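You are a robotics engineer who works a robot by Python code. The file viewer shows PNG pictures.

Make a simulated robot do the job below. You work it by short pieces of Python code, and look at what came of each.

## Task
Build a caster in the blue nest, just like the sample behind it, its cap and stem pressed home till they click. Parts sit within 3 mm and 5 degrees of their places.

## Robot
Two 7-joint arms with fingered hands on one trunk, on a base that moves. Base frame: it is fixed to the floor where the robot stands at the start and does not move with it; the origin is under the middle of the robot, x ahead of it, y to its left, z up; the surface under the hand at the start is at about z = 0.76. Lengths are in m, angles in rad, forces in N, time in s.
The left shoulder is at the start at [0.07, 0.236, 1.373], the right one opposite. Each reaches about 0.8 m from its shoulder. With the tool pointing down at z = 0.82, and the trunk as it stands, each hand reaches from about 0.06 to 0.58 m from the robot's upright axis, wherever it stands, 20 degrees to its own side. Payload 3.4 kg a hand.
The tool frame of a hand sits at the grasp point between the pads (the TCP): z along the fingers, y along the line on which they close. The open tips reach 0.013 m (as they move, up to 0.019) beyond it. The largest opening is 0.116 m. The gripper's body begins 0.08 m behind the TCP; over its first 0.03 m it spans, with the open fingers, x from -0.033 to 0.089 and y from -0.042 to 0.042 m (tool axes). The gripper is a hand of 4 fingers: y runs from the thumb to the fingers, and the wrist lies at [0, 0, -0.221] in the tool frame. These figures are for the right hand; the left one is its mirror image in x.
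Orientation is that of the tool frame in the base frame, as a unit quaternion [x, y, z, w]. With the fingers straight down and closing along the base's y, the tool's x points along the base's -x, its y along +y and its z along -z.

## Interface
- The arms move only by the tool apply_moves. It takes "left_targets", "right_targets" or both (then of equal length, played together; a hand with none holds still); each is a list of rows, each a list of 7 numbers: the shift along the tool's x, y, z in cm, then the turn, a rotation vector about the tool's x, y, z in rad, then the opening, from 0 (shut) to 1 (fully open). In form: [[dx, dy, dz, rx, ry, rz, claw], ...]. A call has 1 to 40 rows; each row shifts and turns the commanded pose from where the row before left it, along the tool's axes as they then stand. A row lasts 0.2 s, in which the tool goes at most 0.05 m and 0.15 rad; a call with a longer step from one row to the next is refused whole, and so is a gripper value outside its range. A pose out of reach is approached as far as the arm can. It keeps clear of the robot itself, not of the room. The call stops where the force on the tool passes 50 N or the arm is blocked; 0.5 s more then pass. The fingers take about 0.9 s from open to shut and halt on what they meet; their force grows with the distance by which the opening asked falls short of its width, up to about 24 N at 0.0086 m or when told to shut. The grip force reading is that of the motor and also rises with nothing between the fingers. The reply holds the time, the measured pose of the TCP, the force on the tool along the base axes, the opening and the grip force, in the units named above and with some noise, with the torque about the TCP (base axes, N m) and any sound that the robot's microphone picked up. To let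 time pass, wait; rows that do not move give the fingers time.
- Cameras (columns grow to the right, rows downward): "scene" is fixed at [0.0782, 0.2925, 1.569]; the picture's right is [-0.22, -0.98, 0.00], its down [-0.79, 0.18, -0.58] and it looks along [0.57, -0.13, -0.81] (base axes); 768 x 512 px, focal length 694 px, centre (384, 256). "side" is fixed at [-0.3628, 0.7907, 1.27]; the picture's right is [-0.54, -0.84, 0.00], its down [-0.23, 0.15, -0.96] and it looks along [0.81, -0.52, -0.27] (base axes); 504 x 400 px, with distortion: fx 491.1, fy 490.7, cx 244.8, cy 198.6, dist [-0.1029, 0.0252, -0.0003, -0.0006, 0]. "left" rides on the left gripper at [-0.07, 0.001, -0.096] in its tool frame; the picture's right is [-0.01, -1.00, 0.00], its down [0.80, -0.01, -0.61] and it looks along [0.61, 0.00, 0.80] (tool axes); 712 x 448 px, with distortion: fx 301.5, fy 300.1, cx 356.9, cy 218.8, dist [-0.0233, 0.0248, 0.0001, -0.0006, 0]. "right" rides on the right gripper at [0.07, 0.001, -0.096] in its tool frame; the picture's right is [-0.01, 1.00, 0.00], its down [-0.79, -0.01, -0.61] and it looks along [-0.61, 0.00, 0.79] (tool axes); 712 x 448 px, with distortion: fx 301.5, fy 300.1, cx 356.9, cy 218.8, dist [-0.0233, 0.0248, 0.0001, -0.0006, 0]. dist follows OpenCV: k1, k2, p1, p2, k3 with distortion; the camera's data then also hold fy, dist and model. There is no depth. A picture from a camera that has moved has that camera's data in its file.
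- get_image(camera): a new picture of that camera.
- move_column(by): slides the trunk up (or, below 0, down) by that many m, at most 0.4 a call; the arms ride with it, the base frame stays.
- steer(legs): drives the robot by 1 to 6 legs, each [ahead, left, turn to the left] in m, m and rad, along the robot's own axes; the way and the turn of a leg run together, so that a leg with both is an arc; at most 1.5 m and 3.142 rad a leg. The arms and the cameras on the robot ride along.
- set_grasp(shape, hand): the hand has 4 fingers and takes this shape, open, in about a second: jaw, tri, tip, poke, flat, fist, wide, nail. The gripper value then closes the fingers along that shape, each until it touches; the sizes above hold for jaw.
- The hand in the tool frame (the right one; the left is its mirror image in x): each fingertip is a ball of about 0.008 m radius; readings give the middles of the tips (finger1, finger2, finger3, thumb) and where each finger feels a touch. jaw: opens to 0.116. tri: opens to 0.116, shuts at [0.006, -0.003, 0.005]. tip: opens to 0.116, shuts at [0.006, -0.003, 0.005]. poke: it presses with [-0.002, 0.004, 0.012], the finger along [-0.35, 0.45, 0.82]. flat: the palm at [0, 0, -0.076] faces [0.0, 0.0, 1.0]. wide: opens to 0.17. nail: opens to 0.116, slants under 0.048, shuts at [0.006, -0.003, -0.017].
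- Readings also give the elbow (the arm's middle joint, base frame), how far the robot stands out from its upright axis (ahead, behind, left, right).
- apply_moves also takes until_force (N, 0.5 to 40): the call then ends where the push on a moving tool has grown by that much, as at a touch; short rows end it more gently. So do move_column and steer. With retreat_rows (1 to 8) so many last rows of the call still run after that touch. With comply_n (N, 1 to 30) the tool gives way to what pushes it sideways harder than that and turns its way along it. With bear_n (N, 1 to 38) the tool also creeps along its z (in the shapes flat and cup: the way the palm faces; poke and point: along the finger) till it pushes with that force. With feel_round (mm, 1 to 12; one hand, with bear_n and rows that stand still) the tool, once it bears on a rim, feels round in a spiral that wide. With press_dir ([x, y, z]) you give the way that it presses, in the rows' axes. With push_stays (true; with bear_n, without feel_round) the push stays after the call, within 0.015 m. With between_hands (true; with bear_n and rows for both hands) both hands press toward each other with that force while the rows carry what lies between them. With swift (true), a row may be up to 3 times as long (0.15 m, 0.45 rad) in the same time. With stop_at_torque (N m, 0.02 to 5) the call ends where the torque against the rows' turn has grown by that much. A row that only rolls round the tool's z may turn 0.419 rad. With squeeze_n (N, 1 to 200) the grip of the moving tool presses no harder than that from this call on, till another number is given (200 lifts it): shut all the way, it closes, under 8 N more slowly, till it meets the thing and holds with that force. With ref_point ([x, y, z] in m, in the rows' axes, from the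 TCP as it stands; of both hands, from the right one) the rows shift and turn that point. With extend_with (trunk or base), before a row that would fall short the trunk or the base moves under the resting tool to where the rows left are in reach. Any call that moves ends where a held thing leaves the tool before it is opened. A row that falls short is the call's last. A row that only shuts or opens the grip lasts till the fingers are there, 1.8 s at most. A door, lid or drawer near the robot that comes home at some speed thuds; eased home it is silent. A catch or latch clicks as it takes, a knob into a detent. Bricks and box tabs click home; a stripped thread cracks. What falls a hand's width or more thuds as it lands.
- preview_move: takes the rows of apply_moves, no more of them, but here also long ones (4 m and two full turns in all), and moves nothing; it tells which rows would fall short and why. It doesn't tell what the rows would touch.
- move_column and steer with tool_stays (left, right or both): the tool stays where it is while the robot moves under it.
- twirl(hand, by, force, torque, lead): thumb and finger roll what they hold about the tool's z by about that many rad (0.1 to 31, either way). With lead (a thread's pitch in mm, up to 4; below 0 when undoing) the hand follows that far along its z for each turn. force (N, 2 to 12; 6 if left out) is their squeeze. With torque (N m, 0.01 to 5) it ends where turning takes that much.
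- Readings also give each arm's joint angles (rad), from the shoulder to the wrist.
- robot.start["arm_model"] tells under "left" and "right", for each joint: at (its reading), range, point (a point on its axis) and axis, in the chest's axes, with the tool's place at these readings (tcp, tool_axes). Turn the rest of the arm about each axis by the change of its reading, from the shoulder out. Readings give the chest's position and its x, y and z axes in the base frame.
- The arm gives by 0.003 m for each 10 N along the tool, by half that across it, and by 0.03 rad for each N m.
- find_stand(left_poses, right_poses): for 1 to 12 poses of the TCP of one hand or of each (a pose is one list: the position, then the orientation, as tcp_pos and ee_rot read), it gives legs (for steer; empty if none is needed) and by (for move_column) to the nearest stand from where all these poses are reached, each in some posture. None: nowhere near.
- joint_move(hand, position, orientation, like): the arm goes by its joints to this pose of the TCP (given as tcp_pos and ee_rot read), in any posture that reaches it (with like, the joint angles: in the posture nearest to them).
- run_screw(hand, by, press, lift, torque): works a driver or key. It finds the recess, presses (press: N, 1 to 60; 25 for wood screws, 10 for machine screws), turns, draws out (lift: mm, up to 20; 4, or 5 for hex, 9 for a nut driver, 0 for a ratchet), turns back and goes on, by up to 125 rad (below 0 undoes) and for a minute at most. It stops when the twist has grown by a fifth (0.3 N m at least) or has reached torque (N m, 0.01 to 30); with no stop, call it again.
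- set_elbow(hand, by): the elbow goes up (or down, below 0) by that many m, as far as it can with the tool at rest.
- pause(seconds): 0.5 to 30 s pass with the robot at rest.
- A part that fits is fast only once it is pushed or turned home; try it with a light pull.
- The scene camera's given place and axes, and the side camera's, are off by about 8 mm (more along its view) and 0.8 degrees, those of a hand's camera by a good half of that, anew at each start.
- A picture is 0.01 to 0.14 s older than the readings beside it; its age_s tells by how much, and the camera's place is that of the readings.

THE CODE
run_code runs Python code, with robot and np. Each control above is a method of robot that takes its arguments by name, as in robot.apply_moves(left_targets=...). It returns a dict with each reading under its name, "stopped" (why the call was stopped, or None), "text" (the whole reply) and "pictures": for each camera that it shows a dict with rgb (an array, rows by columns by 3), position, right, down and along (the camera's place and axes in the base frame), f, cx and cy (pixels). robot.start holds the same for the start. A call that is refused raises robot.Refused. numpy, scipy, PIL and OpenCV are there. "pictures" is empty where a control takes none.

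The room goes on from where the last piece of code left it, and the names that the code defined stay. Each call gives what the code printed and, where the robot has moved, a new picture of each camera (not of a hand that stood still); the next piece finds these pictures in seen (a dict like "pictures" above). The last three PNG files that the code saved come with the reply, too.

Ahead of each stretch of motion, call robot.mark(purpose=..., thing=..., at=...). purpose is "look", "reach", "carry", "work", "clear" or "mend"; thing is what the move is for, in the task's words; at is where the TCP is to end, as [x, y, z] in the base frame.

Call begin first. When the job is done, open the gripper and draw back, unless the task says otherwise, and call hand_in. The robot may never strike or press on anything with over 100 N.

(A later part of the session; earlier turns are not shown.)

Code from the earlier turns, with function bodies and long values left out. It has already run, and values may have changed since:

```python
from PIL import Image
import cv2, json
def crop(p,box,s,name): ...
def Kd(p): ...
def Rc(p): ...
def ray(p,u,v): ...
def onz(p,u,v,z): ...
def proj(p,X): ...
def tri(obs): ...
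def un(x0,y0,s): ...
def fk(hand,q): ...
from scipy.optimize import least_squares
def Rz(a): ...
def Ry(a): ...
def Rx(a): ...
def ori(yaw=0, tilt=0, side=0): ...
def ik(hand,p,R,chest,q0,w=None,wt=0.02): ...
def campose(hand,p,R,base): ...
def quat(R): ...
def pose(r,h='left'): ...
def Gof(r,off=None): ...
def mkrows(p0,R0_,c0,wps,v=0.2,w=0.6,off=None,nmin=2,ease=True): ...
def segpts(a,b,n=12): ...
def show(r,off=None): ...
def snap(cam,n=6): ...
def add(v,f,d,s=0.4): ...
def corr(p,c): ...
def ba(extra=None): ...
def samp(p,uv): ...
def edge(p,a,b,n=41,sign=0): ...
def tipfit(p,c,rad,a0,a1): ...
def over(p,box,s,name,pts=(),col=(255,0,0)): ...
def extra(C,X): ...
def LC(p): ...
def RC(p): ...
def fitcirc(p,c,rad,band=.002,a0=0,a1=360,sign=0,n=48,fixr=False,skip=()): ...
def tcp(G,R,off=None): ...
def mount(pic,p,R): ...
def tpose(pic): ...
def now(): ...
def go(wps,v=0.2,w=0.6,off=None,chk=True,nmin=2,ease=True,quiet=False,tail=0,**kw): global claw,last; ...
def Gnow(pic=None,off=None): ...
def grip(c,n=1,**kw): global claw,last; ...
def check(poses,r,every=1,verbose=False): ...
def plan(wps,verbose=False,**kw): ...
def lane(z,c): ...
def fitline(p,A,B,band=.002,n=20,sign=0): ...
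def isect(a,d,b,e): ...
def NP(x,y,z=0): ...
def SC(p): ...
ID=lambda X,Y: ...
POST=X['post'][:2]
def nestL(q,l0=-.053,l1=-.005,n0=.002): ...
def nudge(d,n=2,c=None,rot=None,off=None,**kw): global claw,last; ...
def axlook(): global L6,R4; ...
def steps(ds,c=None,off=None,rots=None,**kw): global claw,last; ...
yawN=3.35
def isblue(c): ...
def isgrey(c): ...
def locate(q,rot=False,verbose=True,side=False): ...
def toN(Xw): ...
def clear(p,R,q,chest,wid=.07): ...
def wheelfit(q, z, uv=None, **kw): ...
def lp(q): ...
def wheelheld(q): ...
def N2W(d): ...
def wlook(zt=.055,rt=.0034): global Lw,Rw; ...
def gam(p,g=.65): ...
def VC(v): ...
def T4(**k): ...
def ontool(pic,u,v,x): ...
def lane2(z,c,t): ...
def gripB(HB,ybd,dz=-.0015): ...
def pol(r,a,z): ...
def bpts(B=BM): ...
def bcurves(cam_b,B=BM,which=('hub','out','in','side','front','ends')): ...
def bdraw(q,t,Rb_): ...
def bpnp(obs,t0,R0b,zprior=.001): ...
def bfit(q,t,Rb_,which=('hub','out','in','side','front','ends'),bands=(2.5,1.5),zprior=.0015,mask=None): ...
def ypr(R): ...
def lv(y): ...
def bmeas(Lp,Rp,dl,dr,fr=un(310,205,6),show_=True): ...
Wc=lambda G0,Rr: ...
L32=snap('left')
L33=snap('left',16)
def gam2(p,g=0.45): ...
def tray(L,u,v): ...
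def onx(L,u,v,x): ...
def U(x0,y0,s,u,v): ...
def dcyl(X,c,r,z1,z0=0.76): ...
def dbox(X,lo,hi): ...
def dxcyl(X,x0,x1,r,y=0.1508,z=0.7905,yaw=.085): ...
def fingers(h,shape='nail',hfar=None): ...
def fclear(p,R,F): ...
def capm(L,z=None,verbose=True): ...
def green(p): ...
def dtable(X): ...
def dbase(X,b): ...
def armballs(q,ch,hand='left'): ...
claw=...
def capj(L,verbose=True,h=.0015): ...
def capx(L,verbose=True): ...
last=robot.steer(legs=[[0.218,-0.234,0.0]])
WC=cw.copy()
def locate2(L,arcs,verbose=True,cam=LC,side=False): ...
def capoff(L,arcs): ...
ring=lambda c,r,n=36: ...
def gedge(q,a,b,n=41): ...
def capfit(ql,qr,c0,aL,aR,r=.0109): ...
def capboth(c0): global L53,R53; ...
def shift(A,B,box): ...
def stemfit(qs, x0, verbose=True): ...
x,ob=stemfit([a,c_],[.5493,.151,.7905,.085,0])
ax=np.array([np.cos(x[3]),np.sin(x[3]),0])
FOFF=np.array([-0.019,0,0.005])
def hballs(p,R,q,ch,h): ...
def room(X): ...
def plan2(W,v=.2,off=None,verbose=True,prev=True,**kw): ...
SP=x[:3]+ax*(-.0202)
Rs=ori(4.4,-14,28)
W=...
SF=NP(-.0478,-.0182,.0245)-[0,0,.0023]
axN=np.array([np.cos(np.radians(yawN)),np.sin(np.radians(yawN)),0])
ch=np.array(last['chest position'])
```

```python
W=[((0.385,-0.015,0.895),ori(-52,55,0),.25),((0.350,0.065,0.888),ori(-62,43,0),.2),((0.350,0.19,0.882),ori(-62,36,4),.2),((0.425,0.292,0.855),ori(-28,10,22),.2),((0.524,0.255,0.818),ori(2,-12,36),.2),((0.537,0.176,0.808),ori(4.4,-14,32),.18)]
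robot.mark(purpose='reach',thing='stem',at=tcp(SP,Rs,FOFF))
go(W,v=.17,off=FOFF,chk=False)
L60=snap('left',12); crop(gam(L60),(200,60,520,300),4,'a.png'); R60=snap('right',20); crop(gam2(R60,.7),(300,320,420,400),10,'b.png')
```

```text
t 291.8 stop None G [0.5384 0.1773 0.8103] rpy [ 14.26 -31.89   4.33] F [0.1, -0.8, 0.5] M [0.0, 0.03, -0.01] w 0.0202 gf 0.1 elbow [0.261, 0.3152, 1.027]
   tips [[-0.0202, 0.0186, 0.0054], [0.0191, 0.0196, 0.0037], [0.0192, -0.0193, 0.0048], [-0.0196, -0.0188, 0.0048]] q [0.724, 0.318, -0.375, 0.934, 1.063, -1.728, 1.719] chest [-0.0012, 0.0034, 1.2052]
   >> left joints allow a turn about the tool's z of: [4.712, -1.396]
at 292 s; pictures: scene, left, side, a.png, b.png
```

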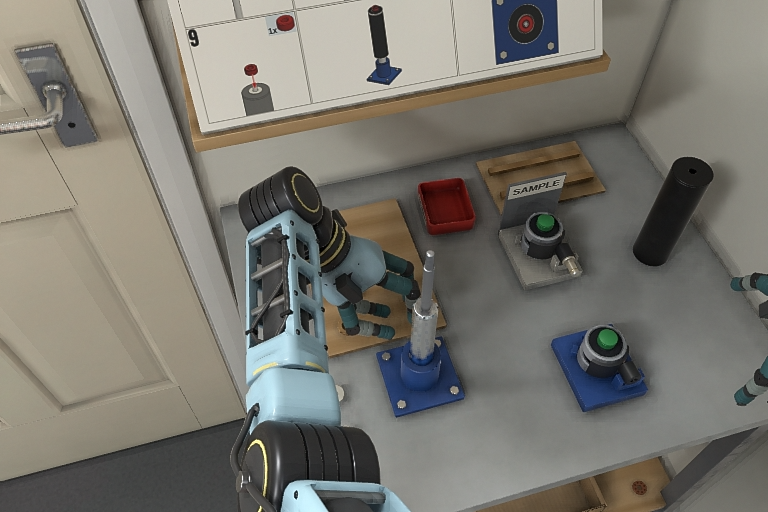

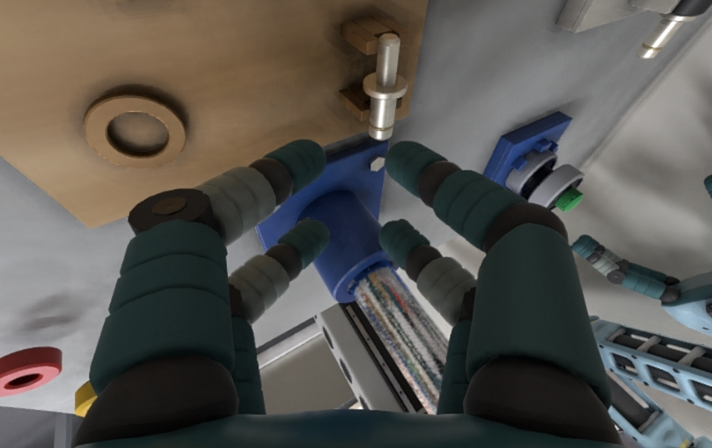

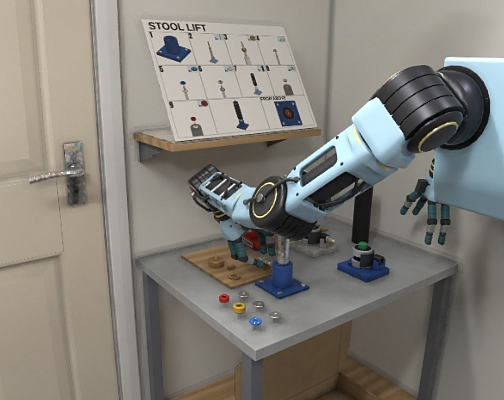

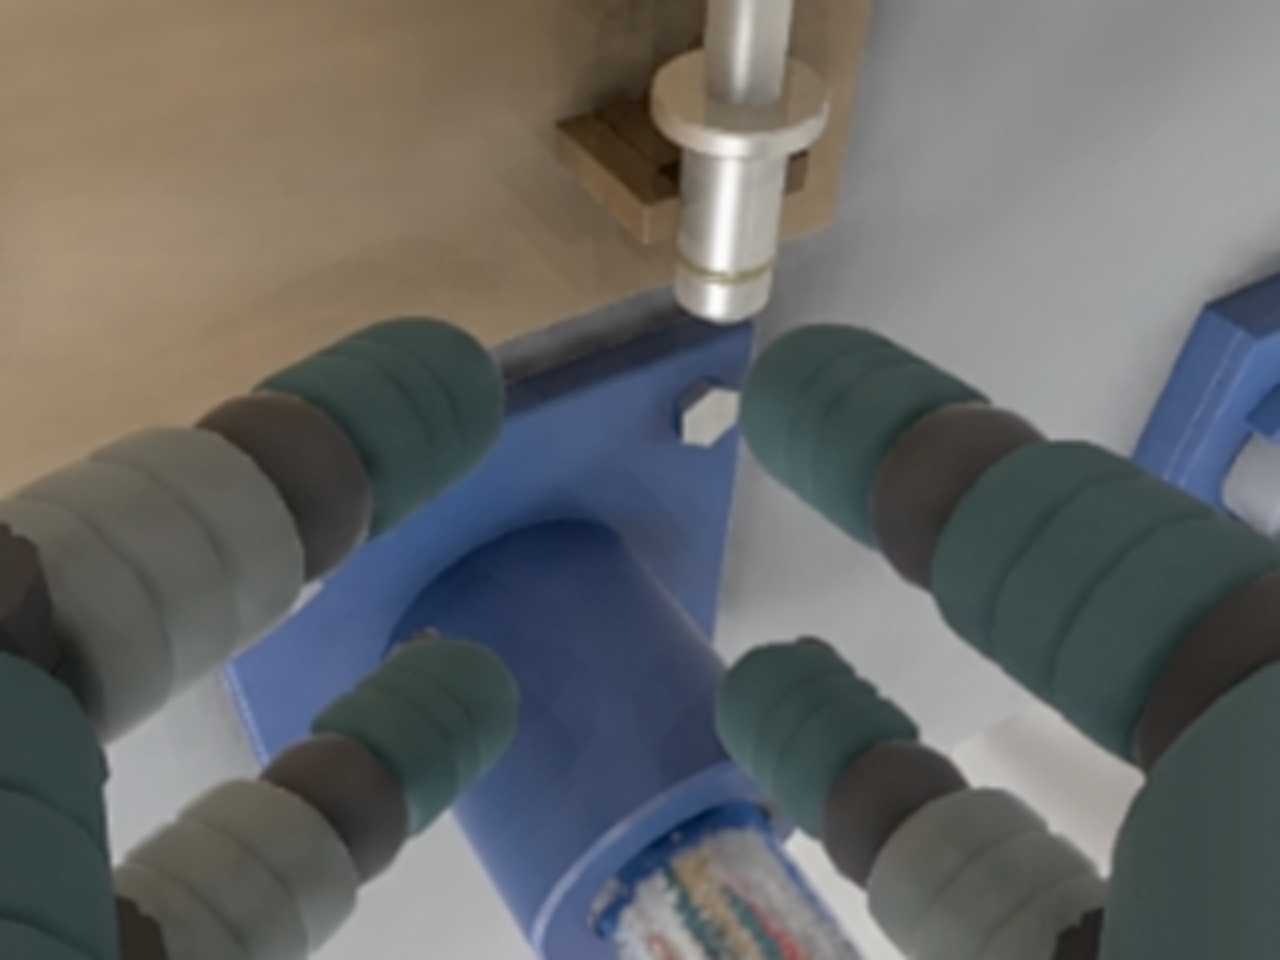

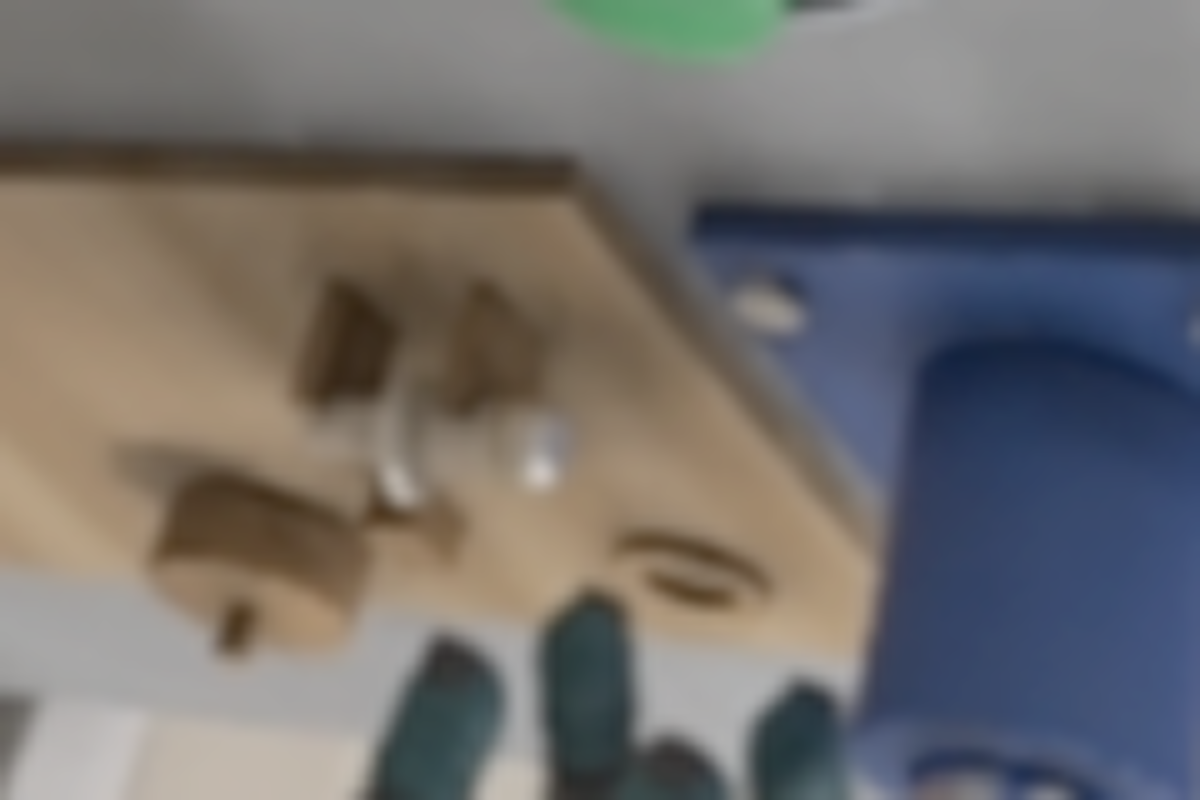

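```python
SM=dict(tip=.0180,cf=.0004,cr=-.0020,rc=.0085,end=-.0233,ring=-.0183)
def saxis(x): return np.array([np.cos(x[3])*np.cos(x[4]),np.sin(x[3])*np.cos(x[4]),np.sin(x[4])])
def sfeat(q,x,M,use):
    """list of (kind,s,r,param) features"""
    F=[]
    for s in use.get('pin',()): F+=[('sil',s,.004,1),('sil',s,.004,-1)]
    for s in use.get('thick',()): F+=[('sil',s,.0055,1),('sil',s,.0055,-1)]
    for nm,rr_,key in (('cf','rc','cf'),('cr','rc','cr'),('end',.0055,'end'),('tip',.003,'tip'),('ring',.0056,'ring')):
        for a in use.get(nm,()): F.append(('cir',key,rr_,a))
    return F
def spt(q,x,M,f):
    ax=saxis(x); s=M[f[1]] if isinstance(f[1],str) else f[1]; r=M[f[2]] if isinstance(f[2],str) else f[2]; C_=x[:3]+ax*s
    v=np.array(q['position'])-C_; v-=ax*(v@ax); dist=np.linalg.norm(v); v/=dist; n=np.cross(ax,v)
    if f[0]=='sil':
        k=r/dist; P=C_+r*(k*v+f[3]*np.sqrt(1-k*k)*n); return P,P+ax*.0005
    a=np.radians(f[3]); return C_+r*(np.cos(a)*v+np.sin(a)*n),C_+r*(np.cos(a+.02)*v+np.sin(a+.02)*n)
def suv(q,x,M,F):
    PP=np.array([spt(q,x,M,f) for f in F]); a=np.array(proj(q,PP[:,0])); b=np.array(proj(q,PP[:,1])); t=b-a; t/=np.linalg.norm(t,axis=1)[:,None]; return a,np.c_[-t[:,1],t[:,0]]
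def sobs(q,x,M,F,band):
    a,n=suv(q,x,M,F); E=[]
    for f,u,nn in zip(F,a,n):
        if f[1]=='ring':
            uv=np.linspace(u-nn*(band+1.5),u+nn*(band+1.5),31); c=samp(q,uv).astype(float); y=(c[:,0]+c[:,1])/2-c[:,2]; y=np.clip(y/c.mean(1)-np.median(y/c.mean(1)),0,None)**2; E.append((uv*y[:,None]).sum(0)/(y.sum()+1e-9))
        else: E.append(edge(q,u-nn*band,u+nn*band)[0])
    return np.array(E)
def sfit(qu,x0,M=SM,bands=(4,2.2,1.5),prior=(.003,.003,.003,.06,.06),verbose=True):
    x=np.array(x0,float); x00=x.copy()
    for band in bands:
        D=[(q,sfeat(q,x,M,use)) for q,use in qu]; E=[sobs(q,x,M,F,band*q.get('bs',1)) for q,F in D]
        def f(y):
            o=[]
            for (q,F),e in zip(D,E): a,n=suv(q,y,M,F); o.append(((e-a)*n).sum(1)/.25)
            return np.r_[np.concatenate(o),(y-x00)/np.array(prior)]
        s=least_squares(f,x,loss='cauchy',x_scale=[.001]*3+[.03]*2); x=s.x
    if verbose: print('stem',x[:3].round(4),np.degrees(x[3:]).round(2),'res px %.2f'%(np.median(np.abs(s.fun[:-5]))*.25))
    return x,E,D
def sdraw(L,q,x,E,D,box,sc,name,i=0,M=SM):
    x0,y0,x1,y1=box; im=cv2.resize(np.ascontiguousarray(gam(L)['rgb'][y0:y1,x0:x1]),None,fx=sc,fy=sc,interpolation=cv2.INTER_CUBIC)
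    for pts,col in ((E[i],(255,0,0)),(suv(q,x,M,D[i][1])[0],(0,255,0))):
        for u,v in pts: cv2.circle(im,(int(round((u-x0+.5)*sc-.5)),int(round((v-y0+.5)*sc-.5))),2,col,-1)
    if name: Image.fromarray(im).save(name)
    return im
USE=dict(pin=np.arange(.007,.0151,.001),thick=np.arange(-.016,-.0079,.001),cf=list(range(-130,131,10)),cr=list(range(-70,71,10)),end=list(range(-60,61,12)),ring=list(range(-60,61,15)))
q=LC(L60); x1,E,D=sfit([(q,USE)],[*x[:3],x[3],0],prior=(.003,.003,.003,.03,.01))
sdraw(L60,q,x1,E,D,(335,20,425,150),9,'a.png')
```

```text
stem [0.5509 0.1496 0.7882] [9.65 6.99] res px 0.44
at 292 s; pictures: a.png
```

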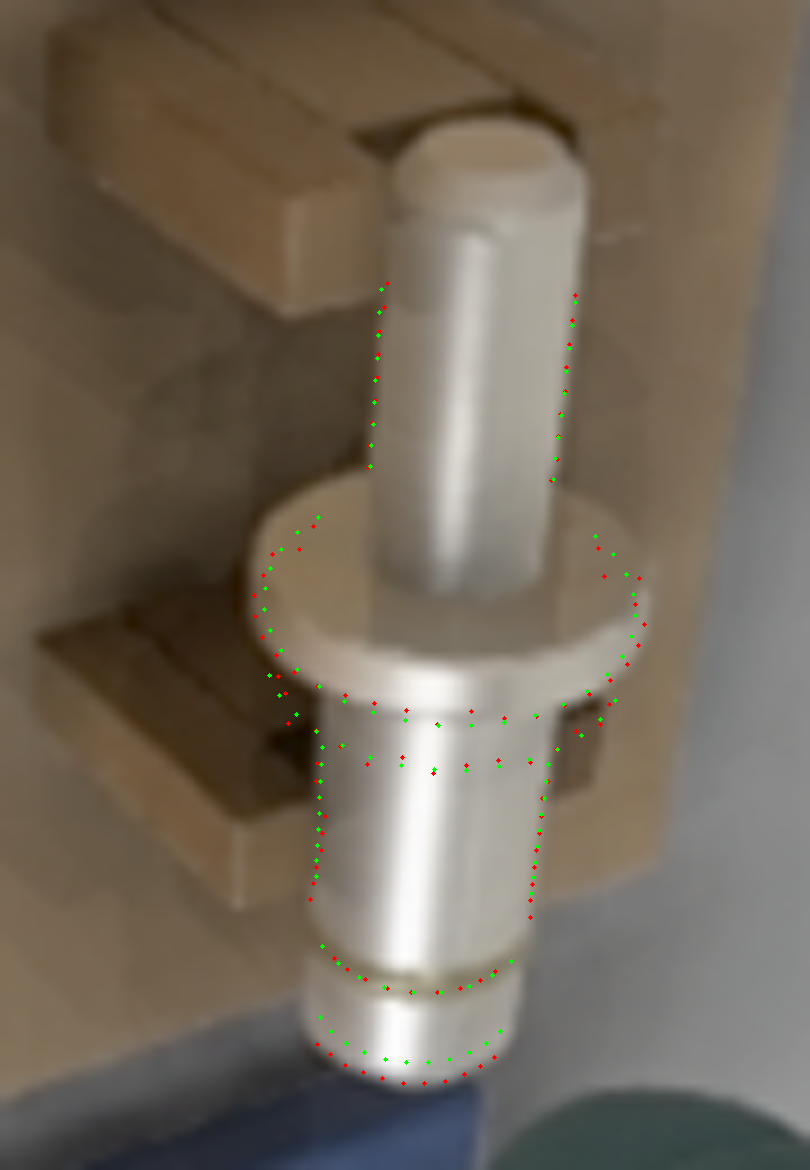

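```python
q60=LC(L60); q33=LC(L33); q32=LC(L32)
man=[(q60,('cir','cf','rc',0),U(335,20,9,440,660)),(q60,('cir','cr','rc',0),U(335,20,9,435,715)),(q60,('cir','ring',.0056,0),U(335,20,9,415,985)),(q60,('cir','end',.0055,0),U(335,20,9,412,1085)),(q60,('cir','tip',1e-5,0),U(335,20,9,490,152)),
     (q60,('cir','cf','rc',90),None)]
man=man[:5]+[(q33,('cir','cf','rc',0),U(400,100,11,700,415)),(q33,('cir','cr','rc',0),U(400,100,11,755,425)),(q33,('cir','ring',.0056,0),U(400,100,11,1106,495)),(q33,('cir','end',.0055,0),U(400,100,11,1238,518)),(q33,('cir','tip',1e-5,0),U(400,100,11,258,333))]
keys=['cr','rc','end','ring','tip']
def unpack(y):
    M=dict(SM); M['cf']=0.; M.update(zip(keys,y[4:9])); xx=np.r_[y[:4],0]
    qs=[dict(qq,position=np.array(qq['position'])+y[9+3*i:12+3*i]) for i,qq in enumerate((q60,q33,q32))]
    return xx,M,qs
y=np.r_[.5497,.1506,.7892,.076,-.0024,.0088,-.0237,-.0187,.0176,np.zeros(9)]
def f0(y):
    xx,M,qs=unpack(y); o=[]
    for qq,ft,uv in man:
        k=qs[0] if qq is q60 else qs[1]; o+=list(proj(k,[spt(k,xx,M,ft)[0]])[0]-uv)
    return np.r_[o,y[9:]/.002,(y[5]-.0088)/.0002,(y[3]-.076)/.01]
s=least_squares(f0,y,x_scale=.001); y=s.x; print((y[4:]*1000).round(2),y[:4].round(4),s.fun[:20].round(1))
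U33=dict(pin=np.arange(.006,.0121,.001),thick=[-.005,-.014,-.015,-.016,-.017,-.0205,-.022],cf=list(range(-120,121,15)),cr=list(range(-75,76,15)),end=list(range(-60,61,15)),ring=list(range(-60,61,15)))
U32=dict(pin=np.arange(.004,.0121,.001),thick=[-.005,-.006,-.014,-.015,-.016,-.017,-.0205,-.022],ring=list(range(-60,61,15)))
for band in (2.2,1.5,1.2):
    xx,M,qs=unpack(y); Fs=[sfeat(k,xx,M,u) for k,u in zip(qs,(USE,U33,U32))]; Es=[sobs(k,xx,M,F,band) for k,F in zip(qs,Fs)]
    def f1(y):
        xx,M,qs=unpack(y); o=[]
        for k,F,e in zip(qs,Fs,Es): a,n=suv(k,xx,M,F); o.append(((e-a)*n).sum(1)/.25)
        t=[(proj(k,[xx[:3]+saxis(xx)*M['tip']])[0]-uv)/.3 for k,uv in((qs[0],man[4][2]),(qs[1],man[9][2]))]
        return np.r_[np.concatenate(o),np.concatenate(t),y[9:]/.001]
    s=least_squares(f1,y,loss='cauchy',x_scale=.001); y=s.x
xx,M,qs=unpack(y); print((y[4:]*1000).round(2),xx.round(4),np.degrees(xx[3]),np.median(np.abs(s.fun))*.25)
SM=M; XS=xx.copy(); XS[:3]-=y[9:12]; print('in L60 frame',XS.round(4))
sdraw(L60,qs[0],xx,Es,list(zip(qs,Fs)),(335,20,425,150),9,'a.png',0,M); _=sdraw(L33,qs[1],xx,Es,list(zip(qs,Fs)),(400,100,530,180),10,'b.png',1,M)
```

```text
[ -2.47   8.8  -24.79 -18.84  17.07  -1.51   0.37  -0.1    1.51  -0.37
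   0.1    0.     0.     0.  ] [0.5515 0.15   0.7879 0.0771] [ 0.4  0.2  0.4 -0.1 -0.1  0.1 -0.7 -0.3 -0.1  0.2 -0.2  0.1  0.1  0.1
 -0.  -0.2  0.2 -0.  -0.2 -0. ]
[ -2.59   8.88 -24.43 -18.74  16.88  -2.66   0.38   0.29   0.27  -0.35
  -0.69   0.08  -0.02   0.21] [0.5507 0.1504 0.7888 0.0679 0.    ] 3.8896295723889667 0.08914518894095819
in L60 frame [0.5534 0.15   0.7885 0.0679 0.    ]
at 292 s; pictures: a.png, b.png
```

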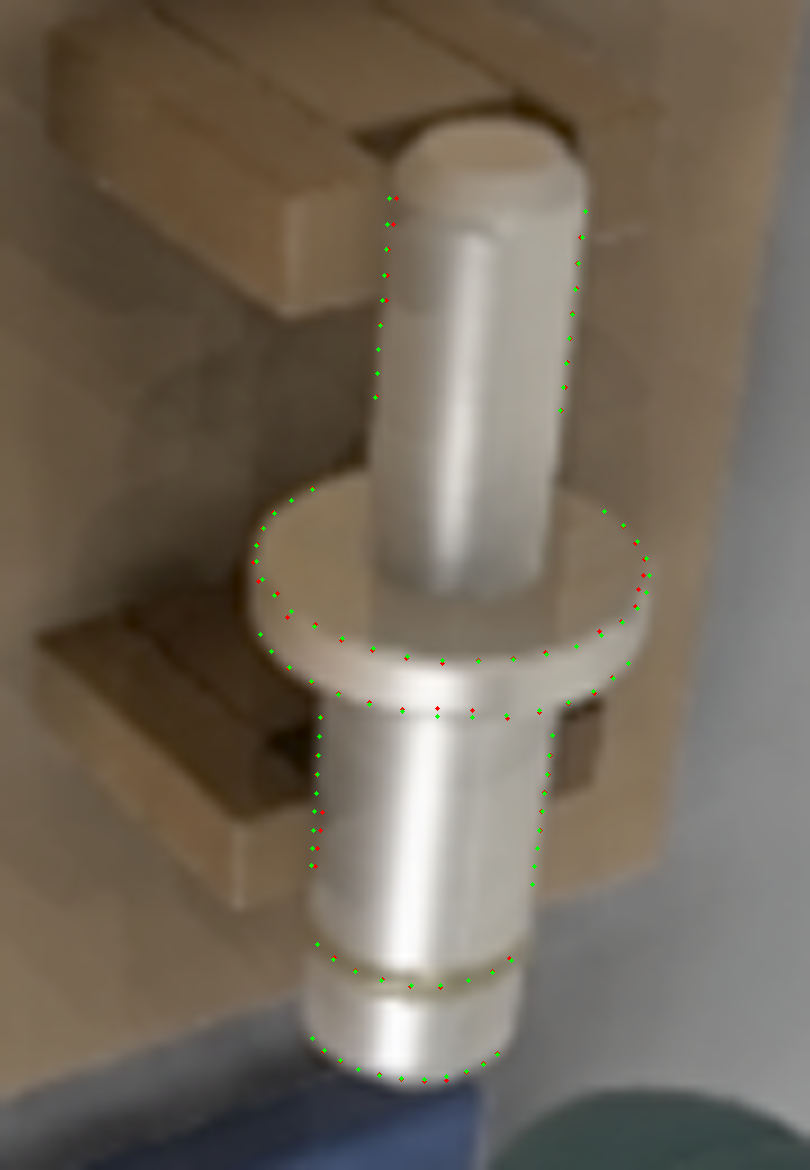

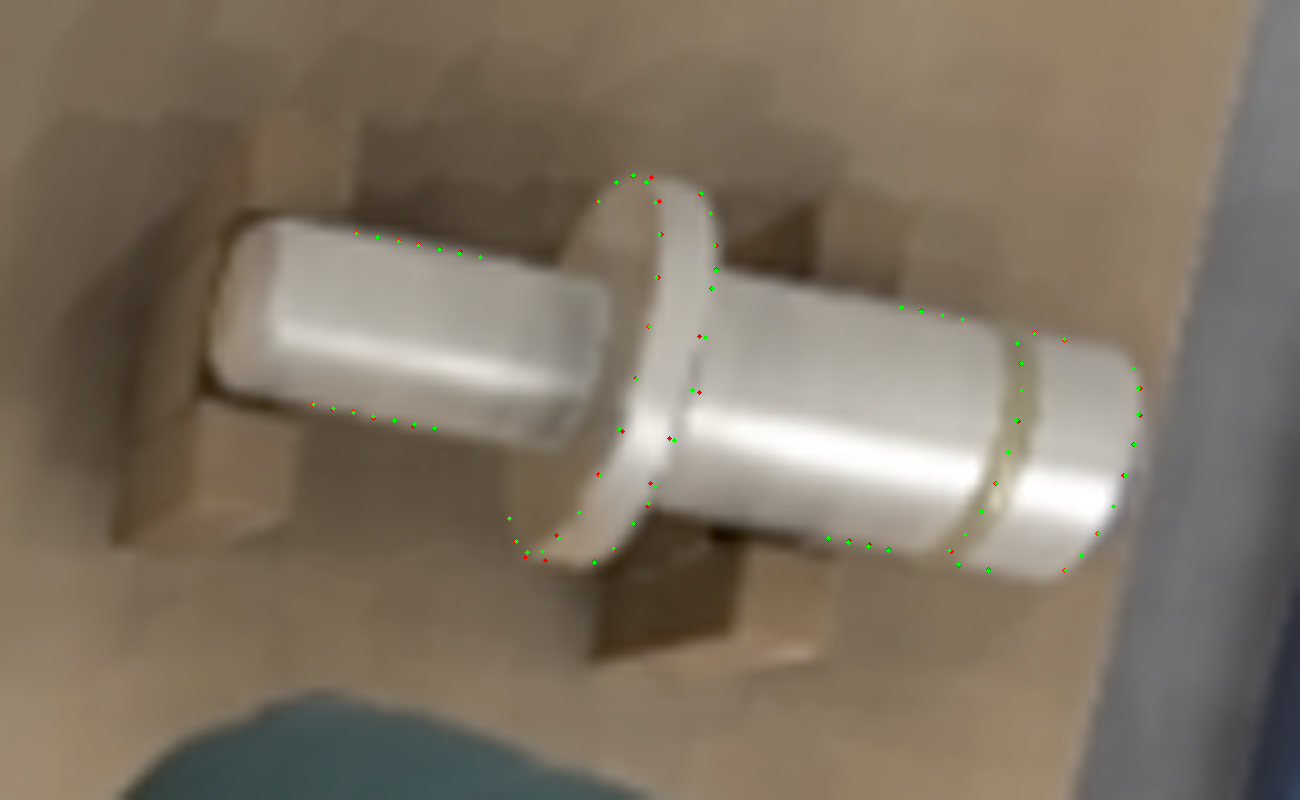

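```python
def pinchpt(xs,s=-.0208): return xs[:3]+saxis(xs)*s
Rs=ori(3.9,-14,28); up=Rz(3.9)@np.array([0,np.sin(np.radians(28)),np.cos(np.radians(28))])
SP=pinchpt(XS); print(SP)
W=[(SP+up*.016+[-.0005,.002,0],ori(4,-14,29),.15),(SP+up*.008+[-.001,0,0],Rs,.15)]
plan2(W,v=.05,verbose=False,prev=False)
go(W,v=.05,off=FOFF,chk=False)
L61=snap('left',12); q=LC(L61)
def sfit2(q,x0,use=USE,prior=(.003,.003,.003,.02,.002),bands=(2.5,1.8,1.3),verbose=True):
    # coarse search over the image shift first
    F=sfeat(q,np.array(x0),SM,use); a,n=suv(q,np.array(x0),SM,F); keep=np.array([f[1]!='ring' for f in F]); a,n=a[keep],n[keep]
    g=cv2.GaussianBlur(np.sqrt(q['rgb'].astype(np.float32)),(0,0),.7); best=(-1,0,0)
    from scipy.ndimage import map_coordinates as mc
    def S(uv): return np.stack([mc(g[...,k],[uv[:,1],uv[:,0]],order=1,mode='nearest') for k in range(3)],1)
    for du in np.arange(-9,9.1,1):
        for dv in np.arange(-12,12.1,1):
            sc=np.sqrt(np.linalg.norm(S(a+[du,dv]+n*.8)-S(a+[du,dv]-n*.8),axis=1)).mean()
            if sc>best[0]: best=(sc,du,dv)
    x=np.array(x0,float); dep=(x[:3]-q['position'])@q['along']; x[:3]+=(np.array(q['right'])*best[1]+np.array(q['down'])*best[2])*dep/301
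    return sfit([(q,use)],x,SM,bands=bands,prior=prior,verbose=verbose)
xs,E,D=sfit2(q,XS); G=Gnow(L61,FOFF); d=pinchpt(xs)-G; print('d world',(d*1000).round(2),'axial %.2f closing %.2f up %.2f'%(d@saxis(xs)*1000,d@Rs[:,1]*1000,d@up*1000))
pT,RT=tpose(L61); tips=np.array(last['left_fingertips']); print(tips)
im=sdraw(L61,q,xs,E,D,(280,30,430,200),7,None,0,SM)
for t_ in tips[[0,3]]:
    u,v=proj(q,[pT+RT@t_])[0]; rr_=.0076/np.linalg.norm(pT+RT@t_-q['position'])*301*1.03; cv2.circle(im,(int((u-280+.5)*7),int((v-30+.5)*7)),int(rr_*7),(255,255,0),1)
Image.fromarray(im).save('a.png')
R61=snap('right',20); crop(gam2(R61,.7),(310,330,390,400),14,'b.png')
```

```text
[0.5326 0.1486 0.7885]
6 rows {'post': 5, 'shelf': 16, 'washers': 47, 'board': 10, 'fix': 49, 'caster': 172, 'right': 281}
t 293.3 stop None G [0.5312 0.1535 0.7943] rpy [ 14.   -28.02   3.87] F [0.8, -0.8, -0.1] M [0.02, -0.03, 0.02] w 0.0166 gf 0.1 elbow [0.257, 0.3045, 1.0193]
   tips [[-0.0189, 0.0171, 0.0047], [0.0191, 0.0162, 0.0036], [0.0189, -0.0177, 0.0046], [-0.0191, -0.0167, 0.0049]] q [0.695, 0.279, -0.424, 0.984, 1.002, -1.695, 1.789] chest [-0.0011, 0.0032, 1.2052]
   >> left joints allow a turn about the tool's z of: [4.712, -1.222]
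stem [0.5551 0.1509 0.7882] [ 3.95 -0.19] res px 0.13
d world [ 0.77 -4.33 -5.6 ] axial 0.49 closing -1.23 up -6.99
[[-0.0189  0.0171  0.0047]
 [ 0.0191  0.0162  0.0036]
 [ 0.0189 -0.0177  0.0046]
 [-0.0191 -0.0167  0.0049]]
at 293 s; pictures: scene, left, side, a.png, b.png
```

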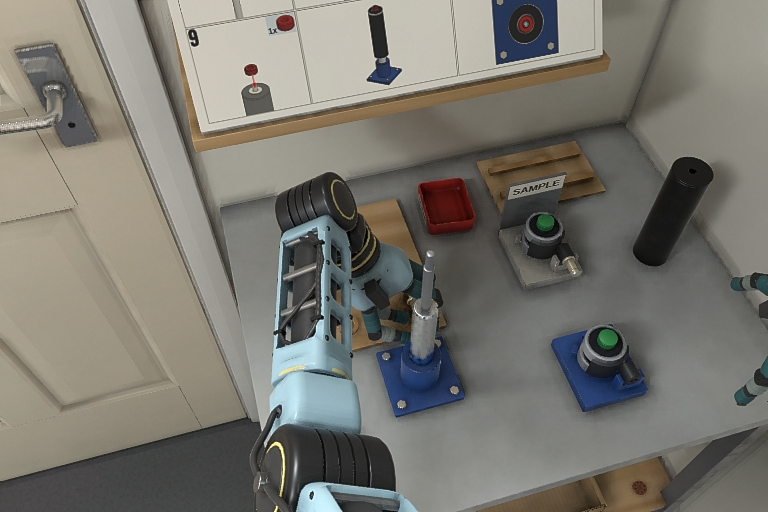

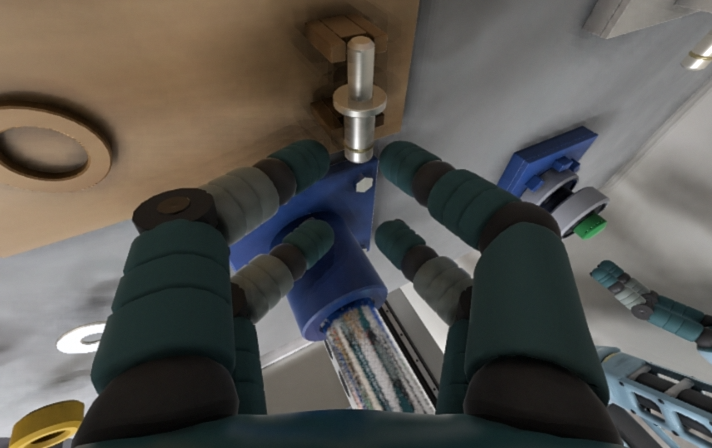

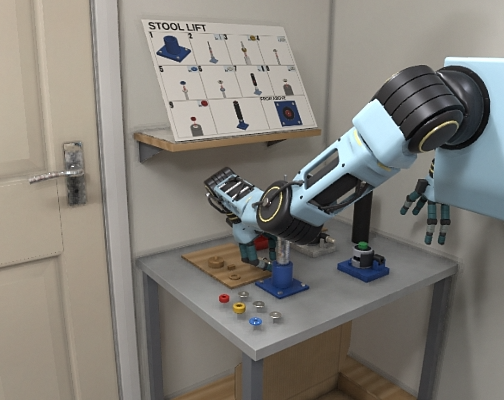

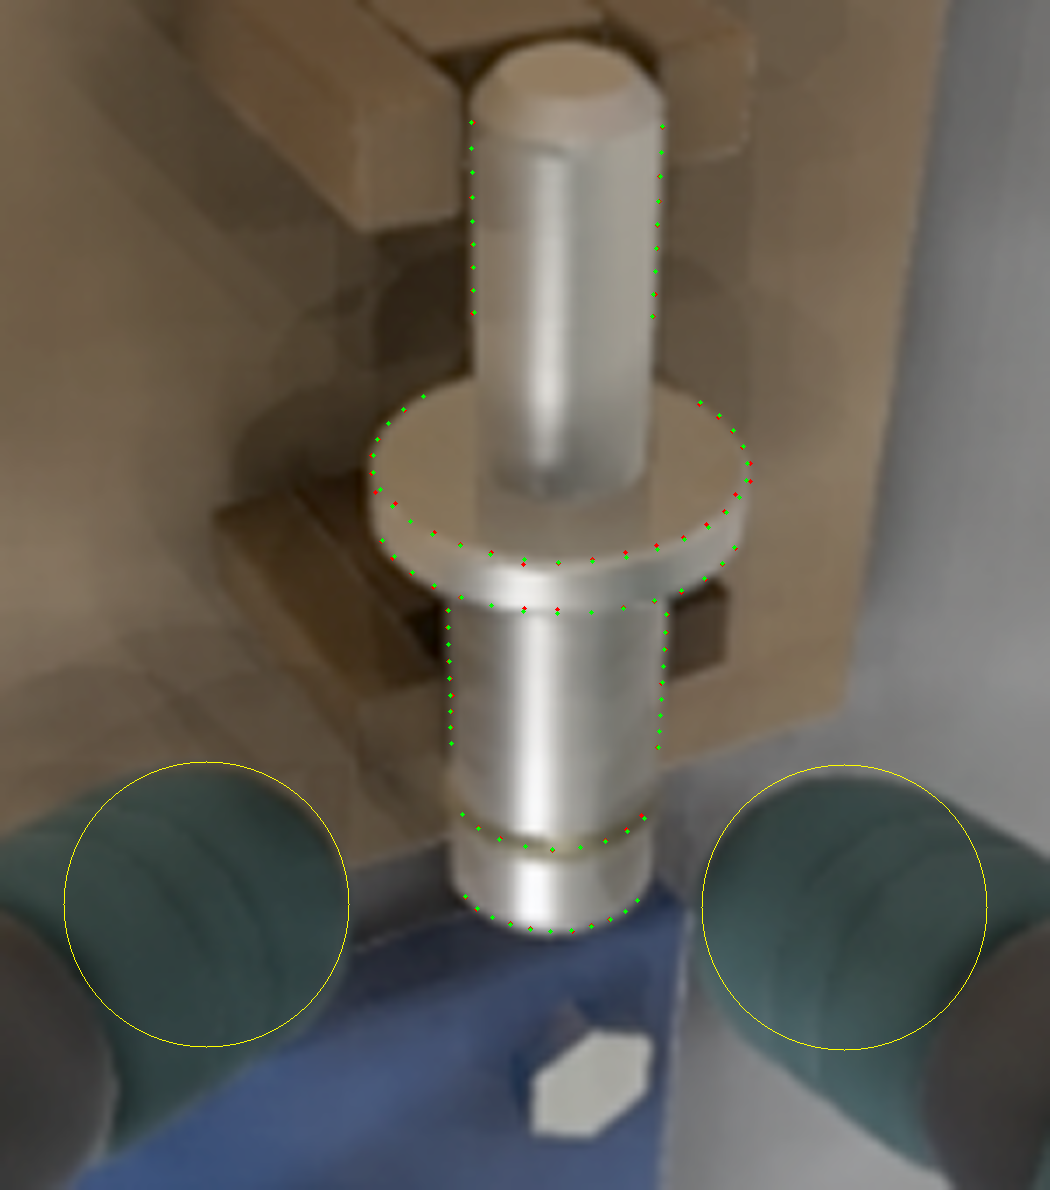

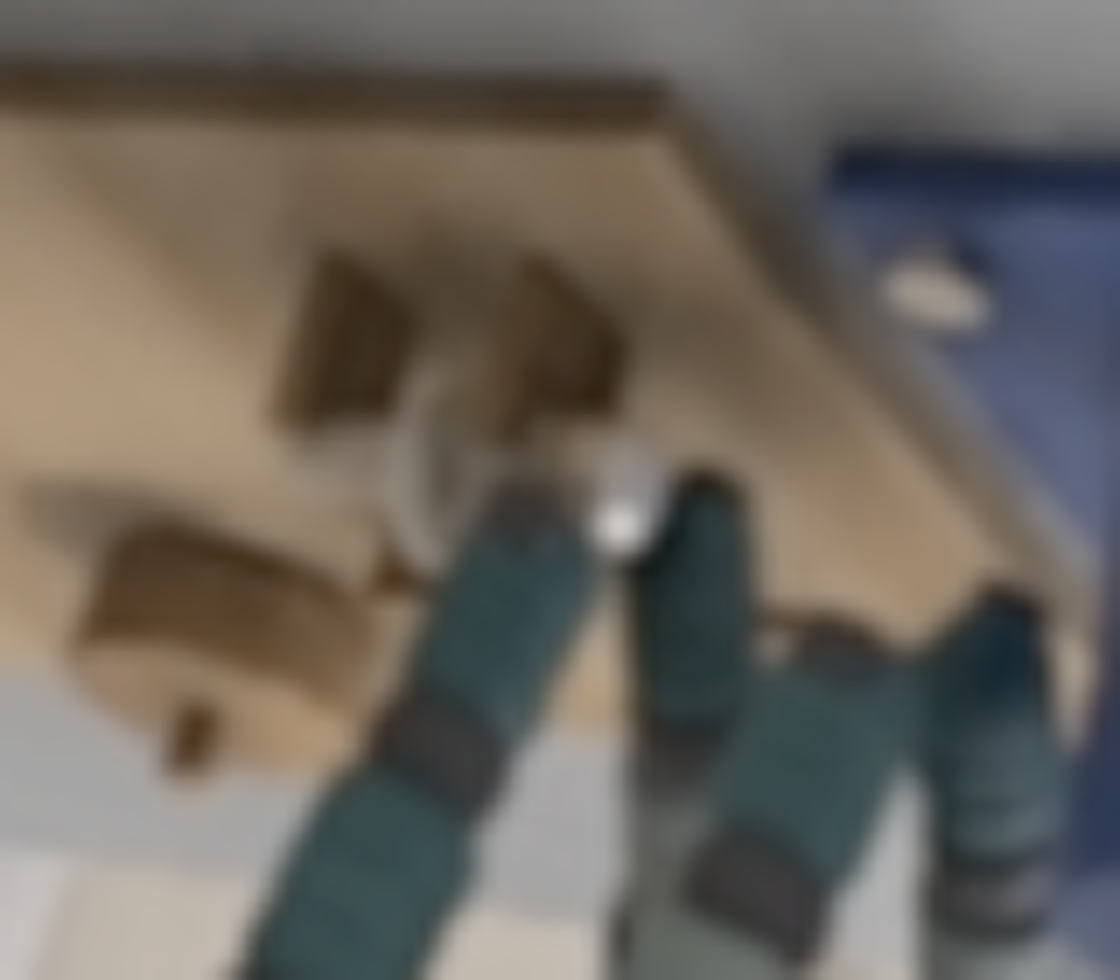

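```python
dd=d-Rs[:,1]*(d@Rs[:,1])*.2
steps([dd*.35,dd*.35,dd*.2,dd*.1],off=FOFF,until_force=3)
def stemlook(x0,use=USE,box=(280,30,430,200),sc=7,**kw):
    global L62,E,D
    L62=snap('left',12); q=LC(L62); xs,E,D=sfit2(q,x0,use,**kw); G=Gnow(L62,FOFF); d=pinchpt(xs)-G; pT,RT=tpose(L62); ax=saxis(xs); u_=np.cross(ax,RT[:,1])
    print('d world',(d*1000).round(2),'axial %.2f closing %.2f up %.2f'%(d@ax*1000,d@RT[:,1]*1000,d@u_*1000),'axis in tool',(RT.T@ax).round(3))
    sdraw(L62,q,xs,E,D,box,sc,'a.png',0,SM); return xs,d
xs,d=stemlook(xs)
```

```text
t 294.5 stop None G [0.5317 0.1506 0.7884] rpy [ 13.83 -28.12   3.72] F [-0.5, 0.3, -0.3] M [0.02, 0.03, 0.02] w 0.0166 gf 0.0 elbow [0.2599, 0.2996, 1.0155]
   tips [[-0.0189, 0.0171, 0.0047], [0.0191, 0.0162, 0.0036], [0.0189, -0.0177, 0.0046], [-0.0191, -0.0167, 0.0049]] q [0.7, 0.265, -0.429, 0.958, 0.995, -1.677, 1.782] chest [-0.0014, 0.0032, 1.2052]
   >> left_touch: [[-0.0245, 0.0128, 0.0045], -, -, -]
   >> left joints allow a turn about the tool's z of: [4.712, -1.222]
   asked [ 0.75 -4.11 -5.71] true [ 0.03 -4.47 -6.18] turn [ 0.03 -0.04  0.09] now [0.5336 0.1494 0.7877]
stem [0.5541 0.1511 0.7873] [ 4.01 -0.17] res px 0.18
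d world [-0.26  0.29 -0.39] axial -0.24 closing 0.46 up -0.20 axis in tool [-0.971  0.003 -0.237]
at 294 s; pictures: scene, left, side, a.png
```

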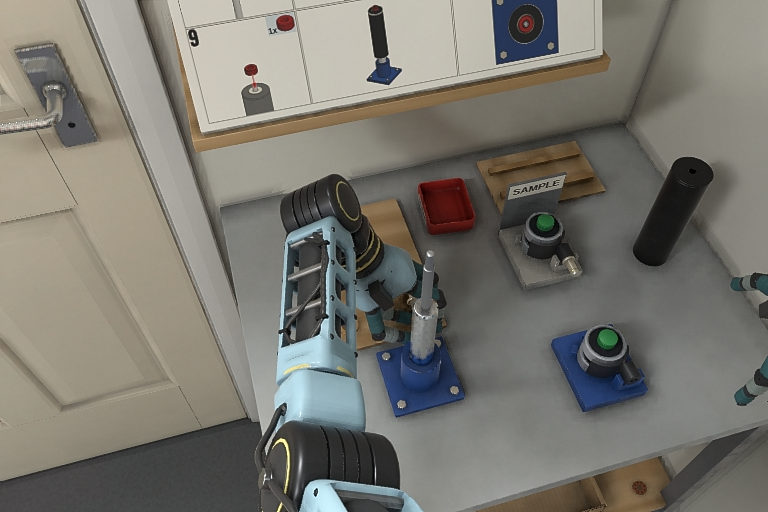

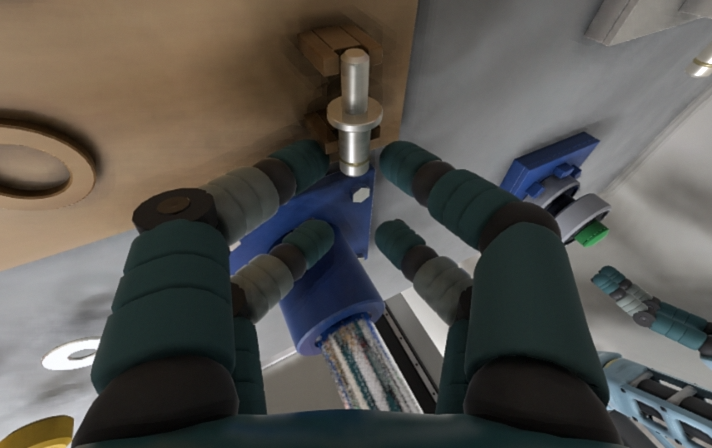

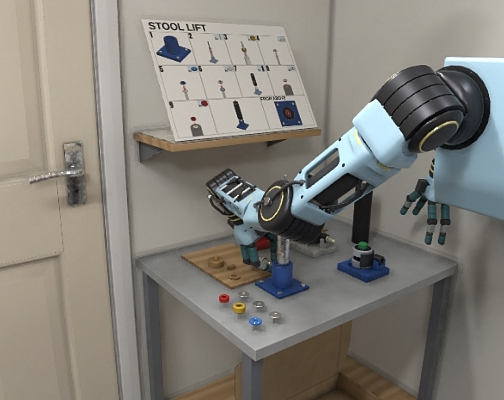

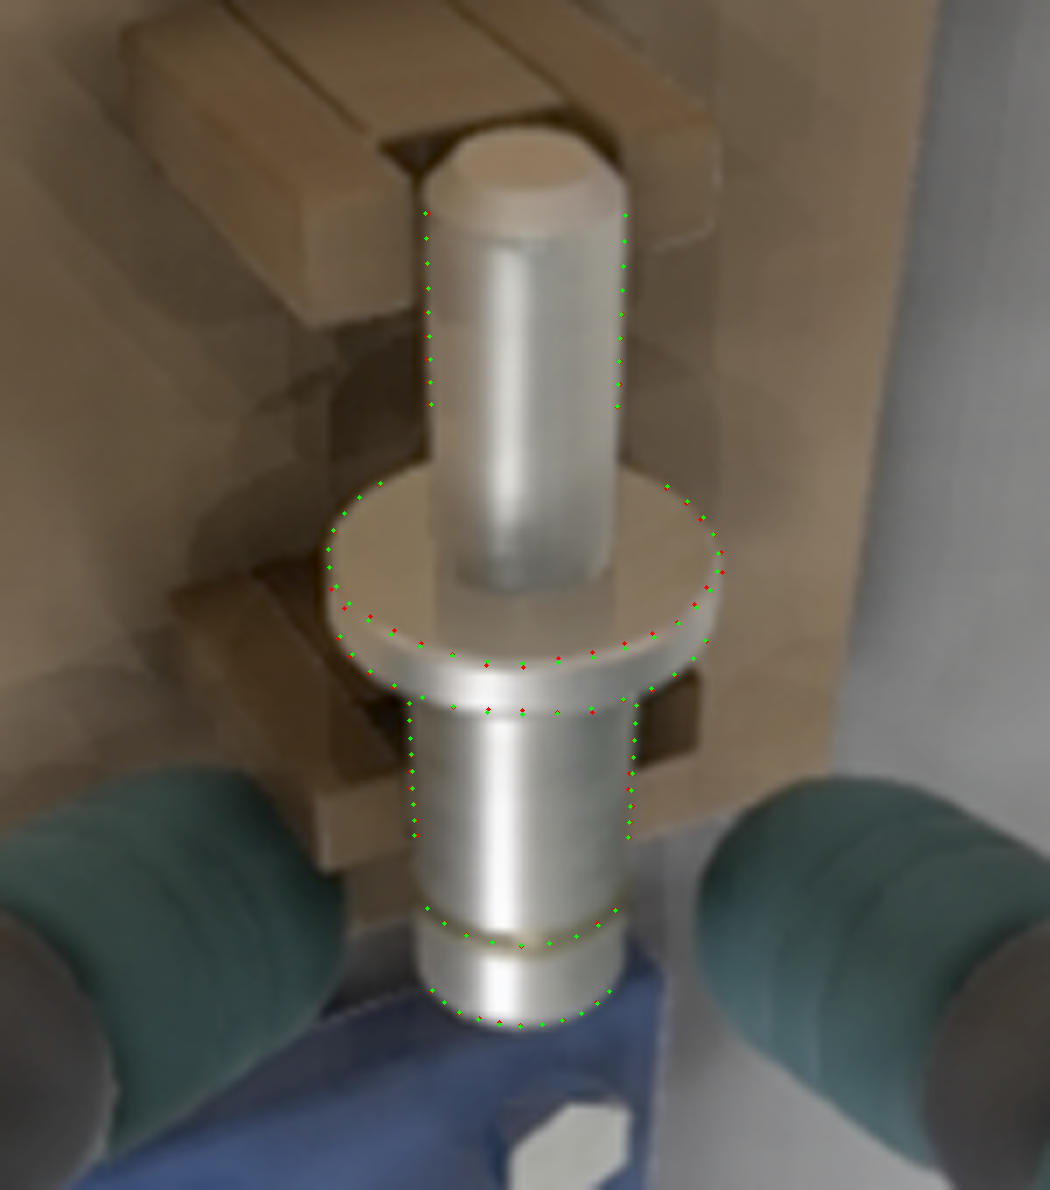

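```python
q=LC(L62); ax=saxis(xs); lat=np.array([-ax[1],ax[0],0]); pT,RT=tpose(L62)
def toS(P): return (np.array([(P-xs[:3])@ax,(P-xs[:3])@lat,P[2]-xs[2]])*1000).round(2)
for nm,uv in dict(rearL=(325,872),frontL=(318,795),frontR=(698,750),f_rearL=(312,326),f_frontL=(302,198)).items(): print(nm,toS(onz(q,*U(280,30,7,*uv),xs[2])),toS(onz(q,*U(280,30,7,*uv),xs[2]-.001)))
for t_ in last['left_fingertips']: print(toS(pT+RT@np.array(t_)))
print('touch',toS(pT+RT@np.array([-0.0245,0.0128,0.0045])))
q33=LC(L33); xx33=xx.copy(); xx33[:3]-=y[12:15]
for uv in ((822,858),(905,410),(725,838),(820,392)):
    P=onz(q33,*U(400,80,10,*uv),xx33[2]); print(((P-xx33[:3])@saxis(xx33)*1000).round(2))
```

```text
rearL [-14.61  10.91   0.  ] [-15.48  10.53  -1.  ]
frontL [-9.93 10.94  0.  ] [-10.74  10.56  -1.  ]
frontR [-14.36 -10.43   0.  ] [-15.23 -11.09  -1.  ]
f_rearL [12.43  9.54  0.  ] [11.91  9.14 -1.  ]
f_frontL [17.34  9.57  0.  ] [16.88  9.17 -1.  ]
[-20.54  14.94  -7.29]
[-57.19  18.96   2.11]
[-57.33 -11.46  17.1 ]
[-20.48 -15.03   8.34]
touch [-15.06  10.6   -6.28]
-14.54
-13.77
-9.7
-9.58
at 294 s; pictures: none, as the robot has not moved
```

```python
steps([-ax*.0012+RT[:,1]*.0003,(0,0,0)],off=FOFF)
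xs,d=stemlook(xs)
if d@saxis(xs)>.0003:
    grip(0,squeeze_n=10)
    xs,d=stemlook(xs,use=dict(USE,end=list(range(-36,37,12)),ring=list(range(-45,46,15))),prior=(.003,.003,.003,.05,.03))
```

```text
t 295.0 stop None G [0.5313 0.149  0.7888] rpy [ 13.83 -28.12   3.72] F [-0.2, 0.1, 0.1] M [0.04, 0.0, 0.01] w 0.0163 gf 0.0 elbow [0.2581, 0.2987, 1.0173]
   tips [[-0.0189, 0.0171, 0.0047], [0.0191, 0.0162, 0.0036], [0.0189, -0.0177, 0.0046], [-0.0191, -0.0167, 0.0049]] q [0.693, 0.267, -0.429, 0.97, 0.995, -1.677, 1.787] chest [-0.0012, 0.0032, 1.2052]
   >> left joints allow a turn about the tool's z of: [4.712, -1.222]
   asked [-1.22  0.18 -0.14] true [-2.17 -1.43  0.95] turn [-0.07 -0.    0.04] now [0.5314 0.1479 0.7887]
stem [0.5531 0.1503 0.7886] [ 4.1  -0.12] res px 0.17
d world [ 0.93  0.87 -0.07] axial 0.99 closing 0.74 up 0.32 axis in tool [-0.971  0.003 -0.239]
t 296.3 stop None G [0.4943 0.1515 0.798 ] rpy [ 13.83 -28.12   3.72] F [-0.1, -0.4, 0.2] M [0.02, 0.02, 0.0] w 0.0014 gf 8.6 elbow [0.2581, 0.2987, 1.0173]
   tips [[-0.0187, 0.0129, 0.0056], [0.0182, 0.0068, 0.0053], [0.0188, -0.0055, 0.0053], [-0.0194, -0.01, 0.0049]] q [0.693, 0.267, -0.429, 0.972, 0.995, -1.679, 1.787] chest [-0.0014, 0.0031, 1.2052]
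   >> left_touch: [[-0.0192, 0.0065, 0.0048], -, -, [-0.0191, -0.0042, 0.0045]]
   >> left joints allow a turn about the tool's z of: [4.712, -1.222]
stem [0.5532 0.1506 0.7885] [ 3.07 -0.08] res px 0.20
d world [ 1.25  1.45 -0.35] axial 1.33 closing 1.36 up 0.34 axis in tool [-0.973 -0.013 -0.231]
at 296 s; pictures: scene, left, side, a.png
```

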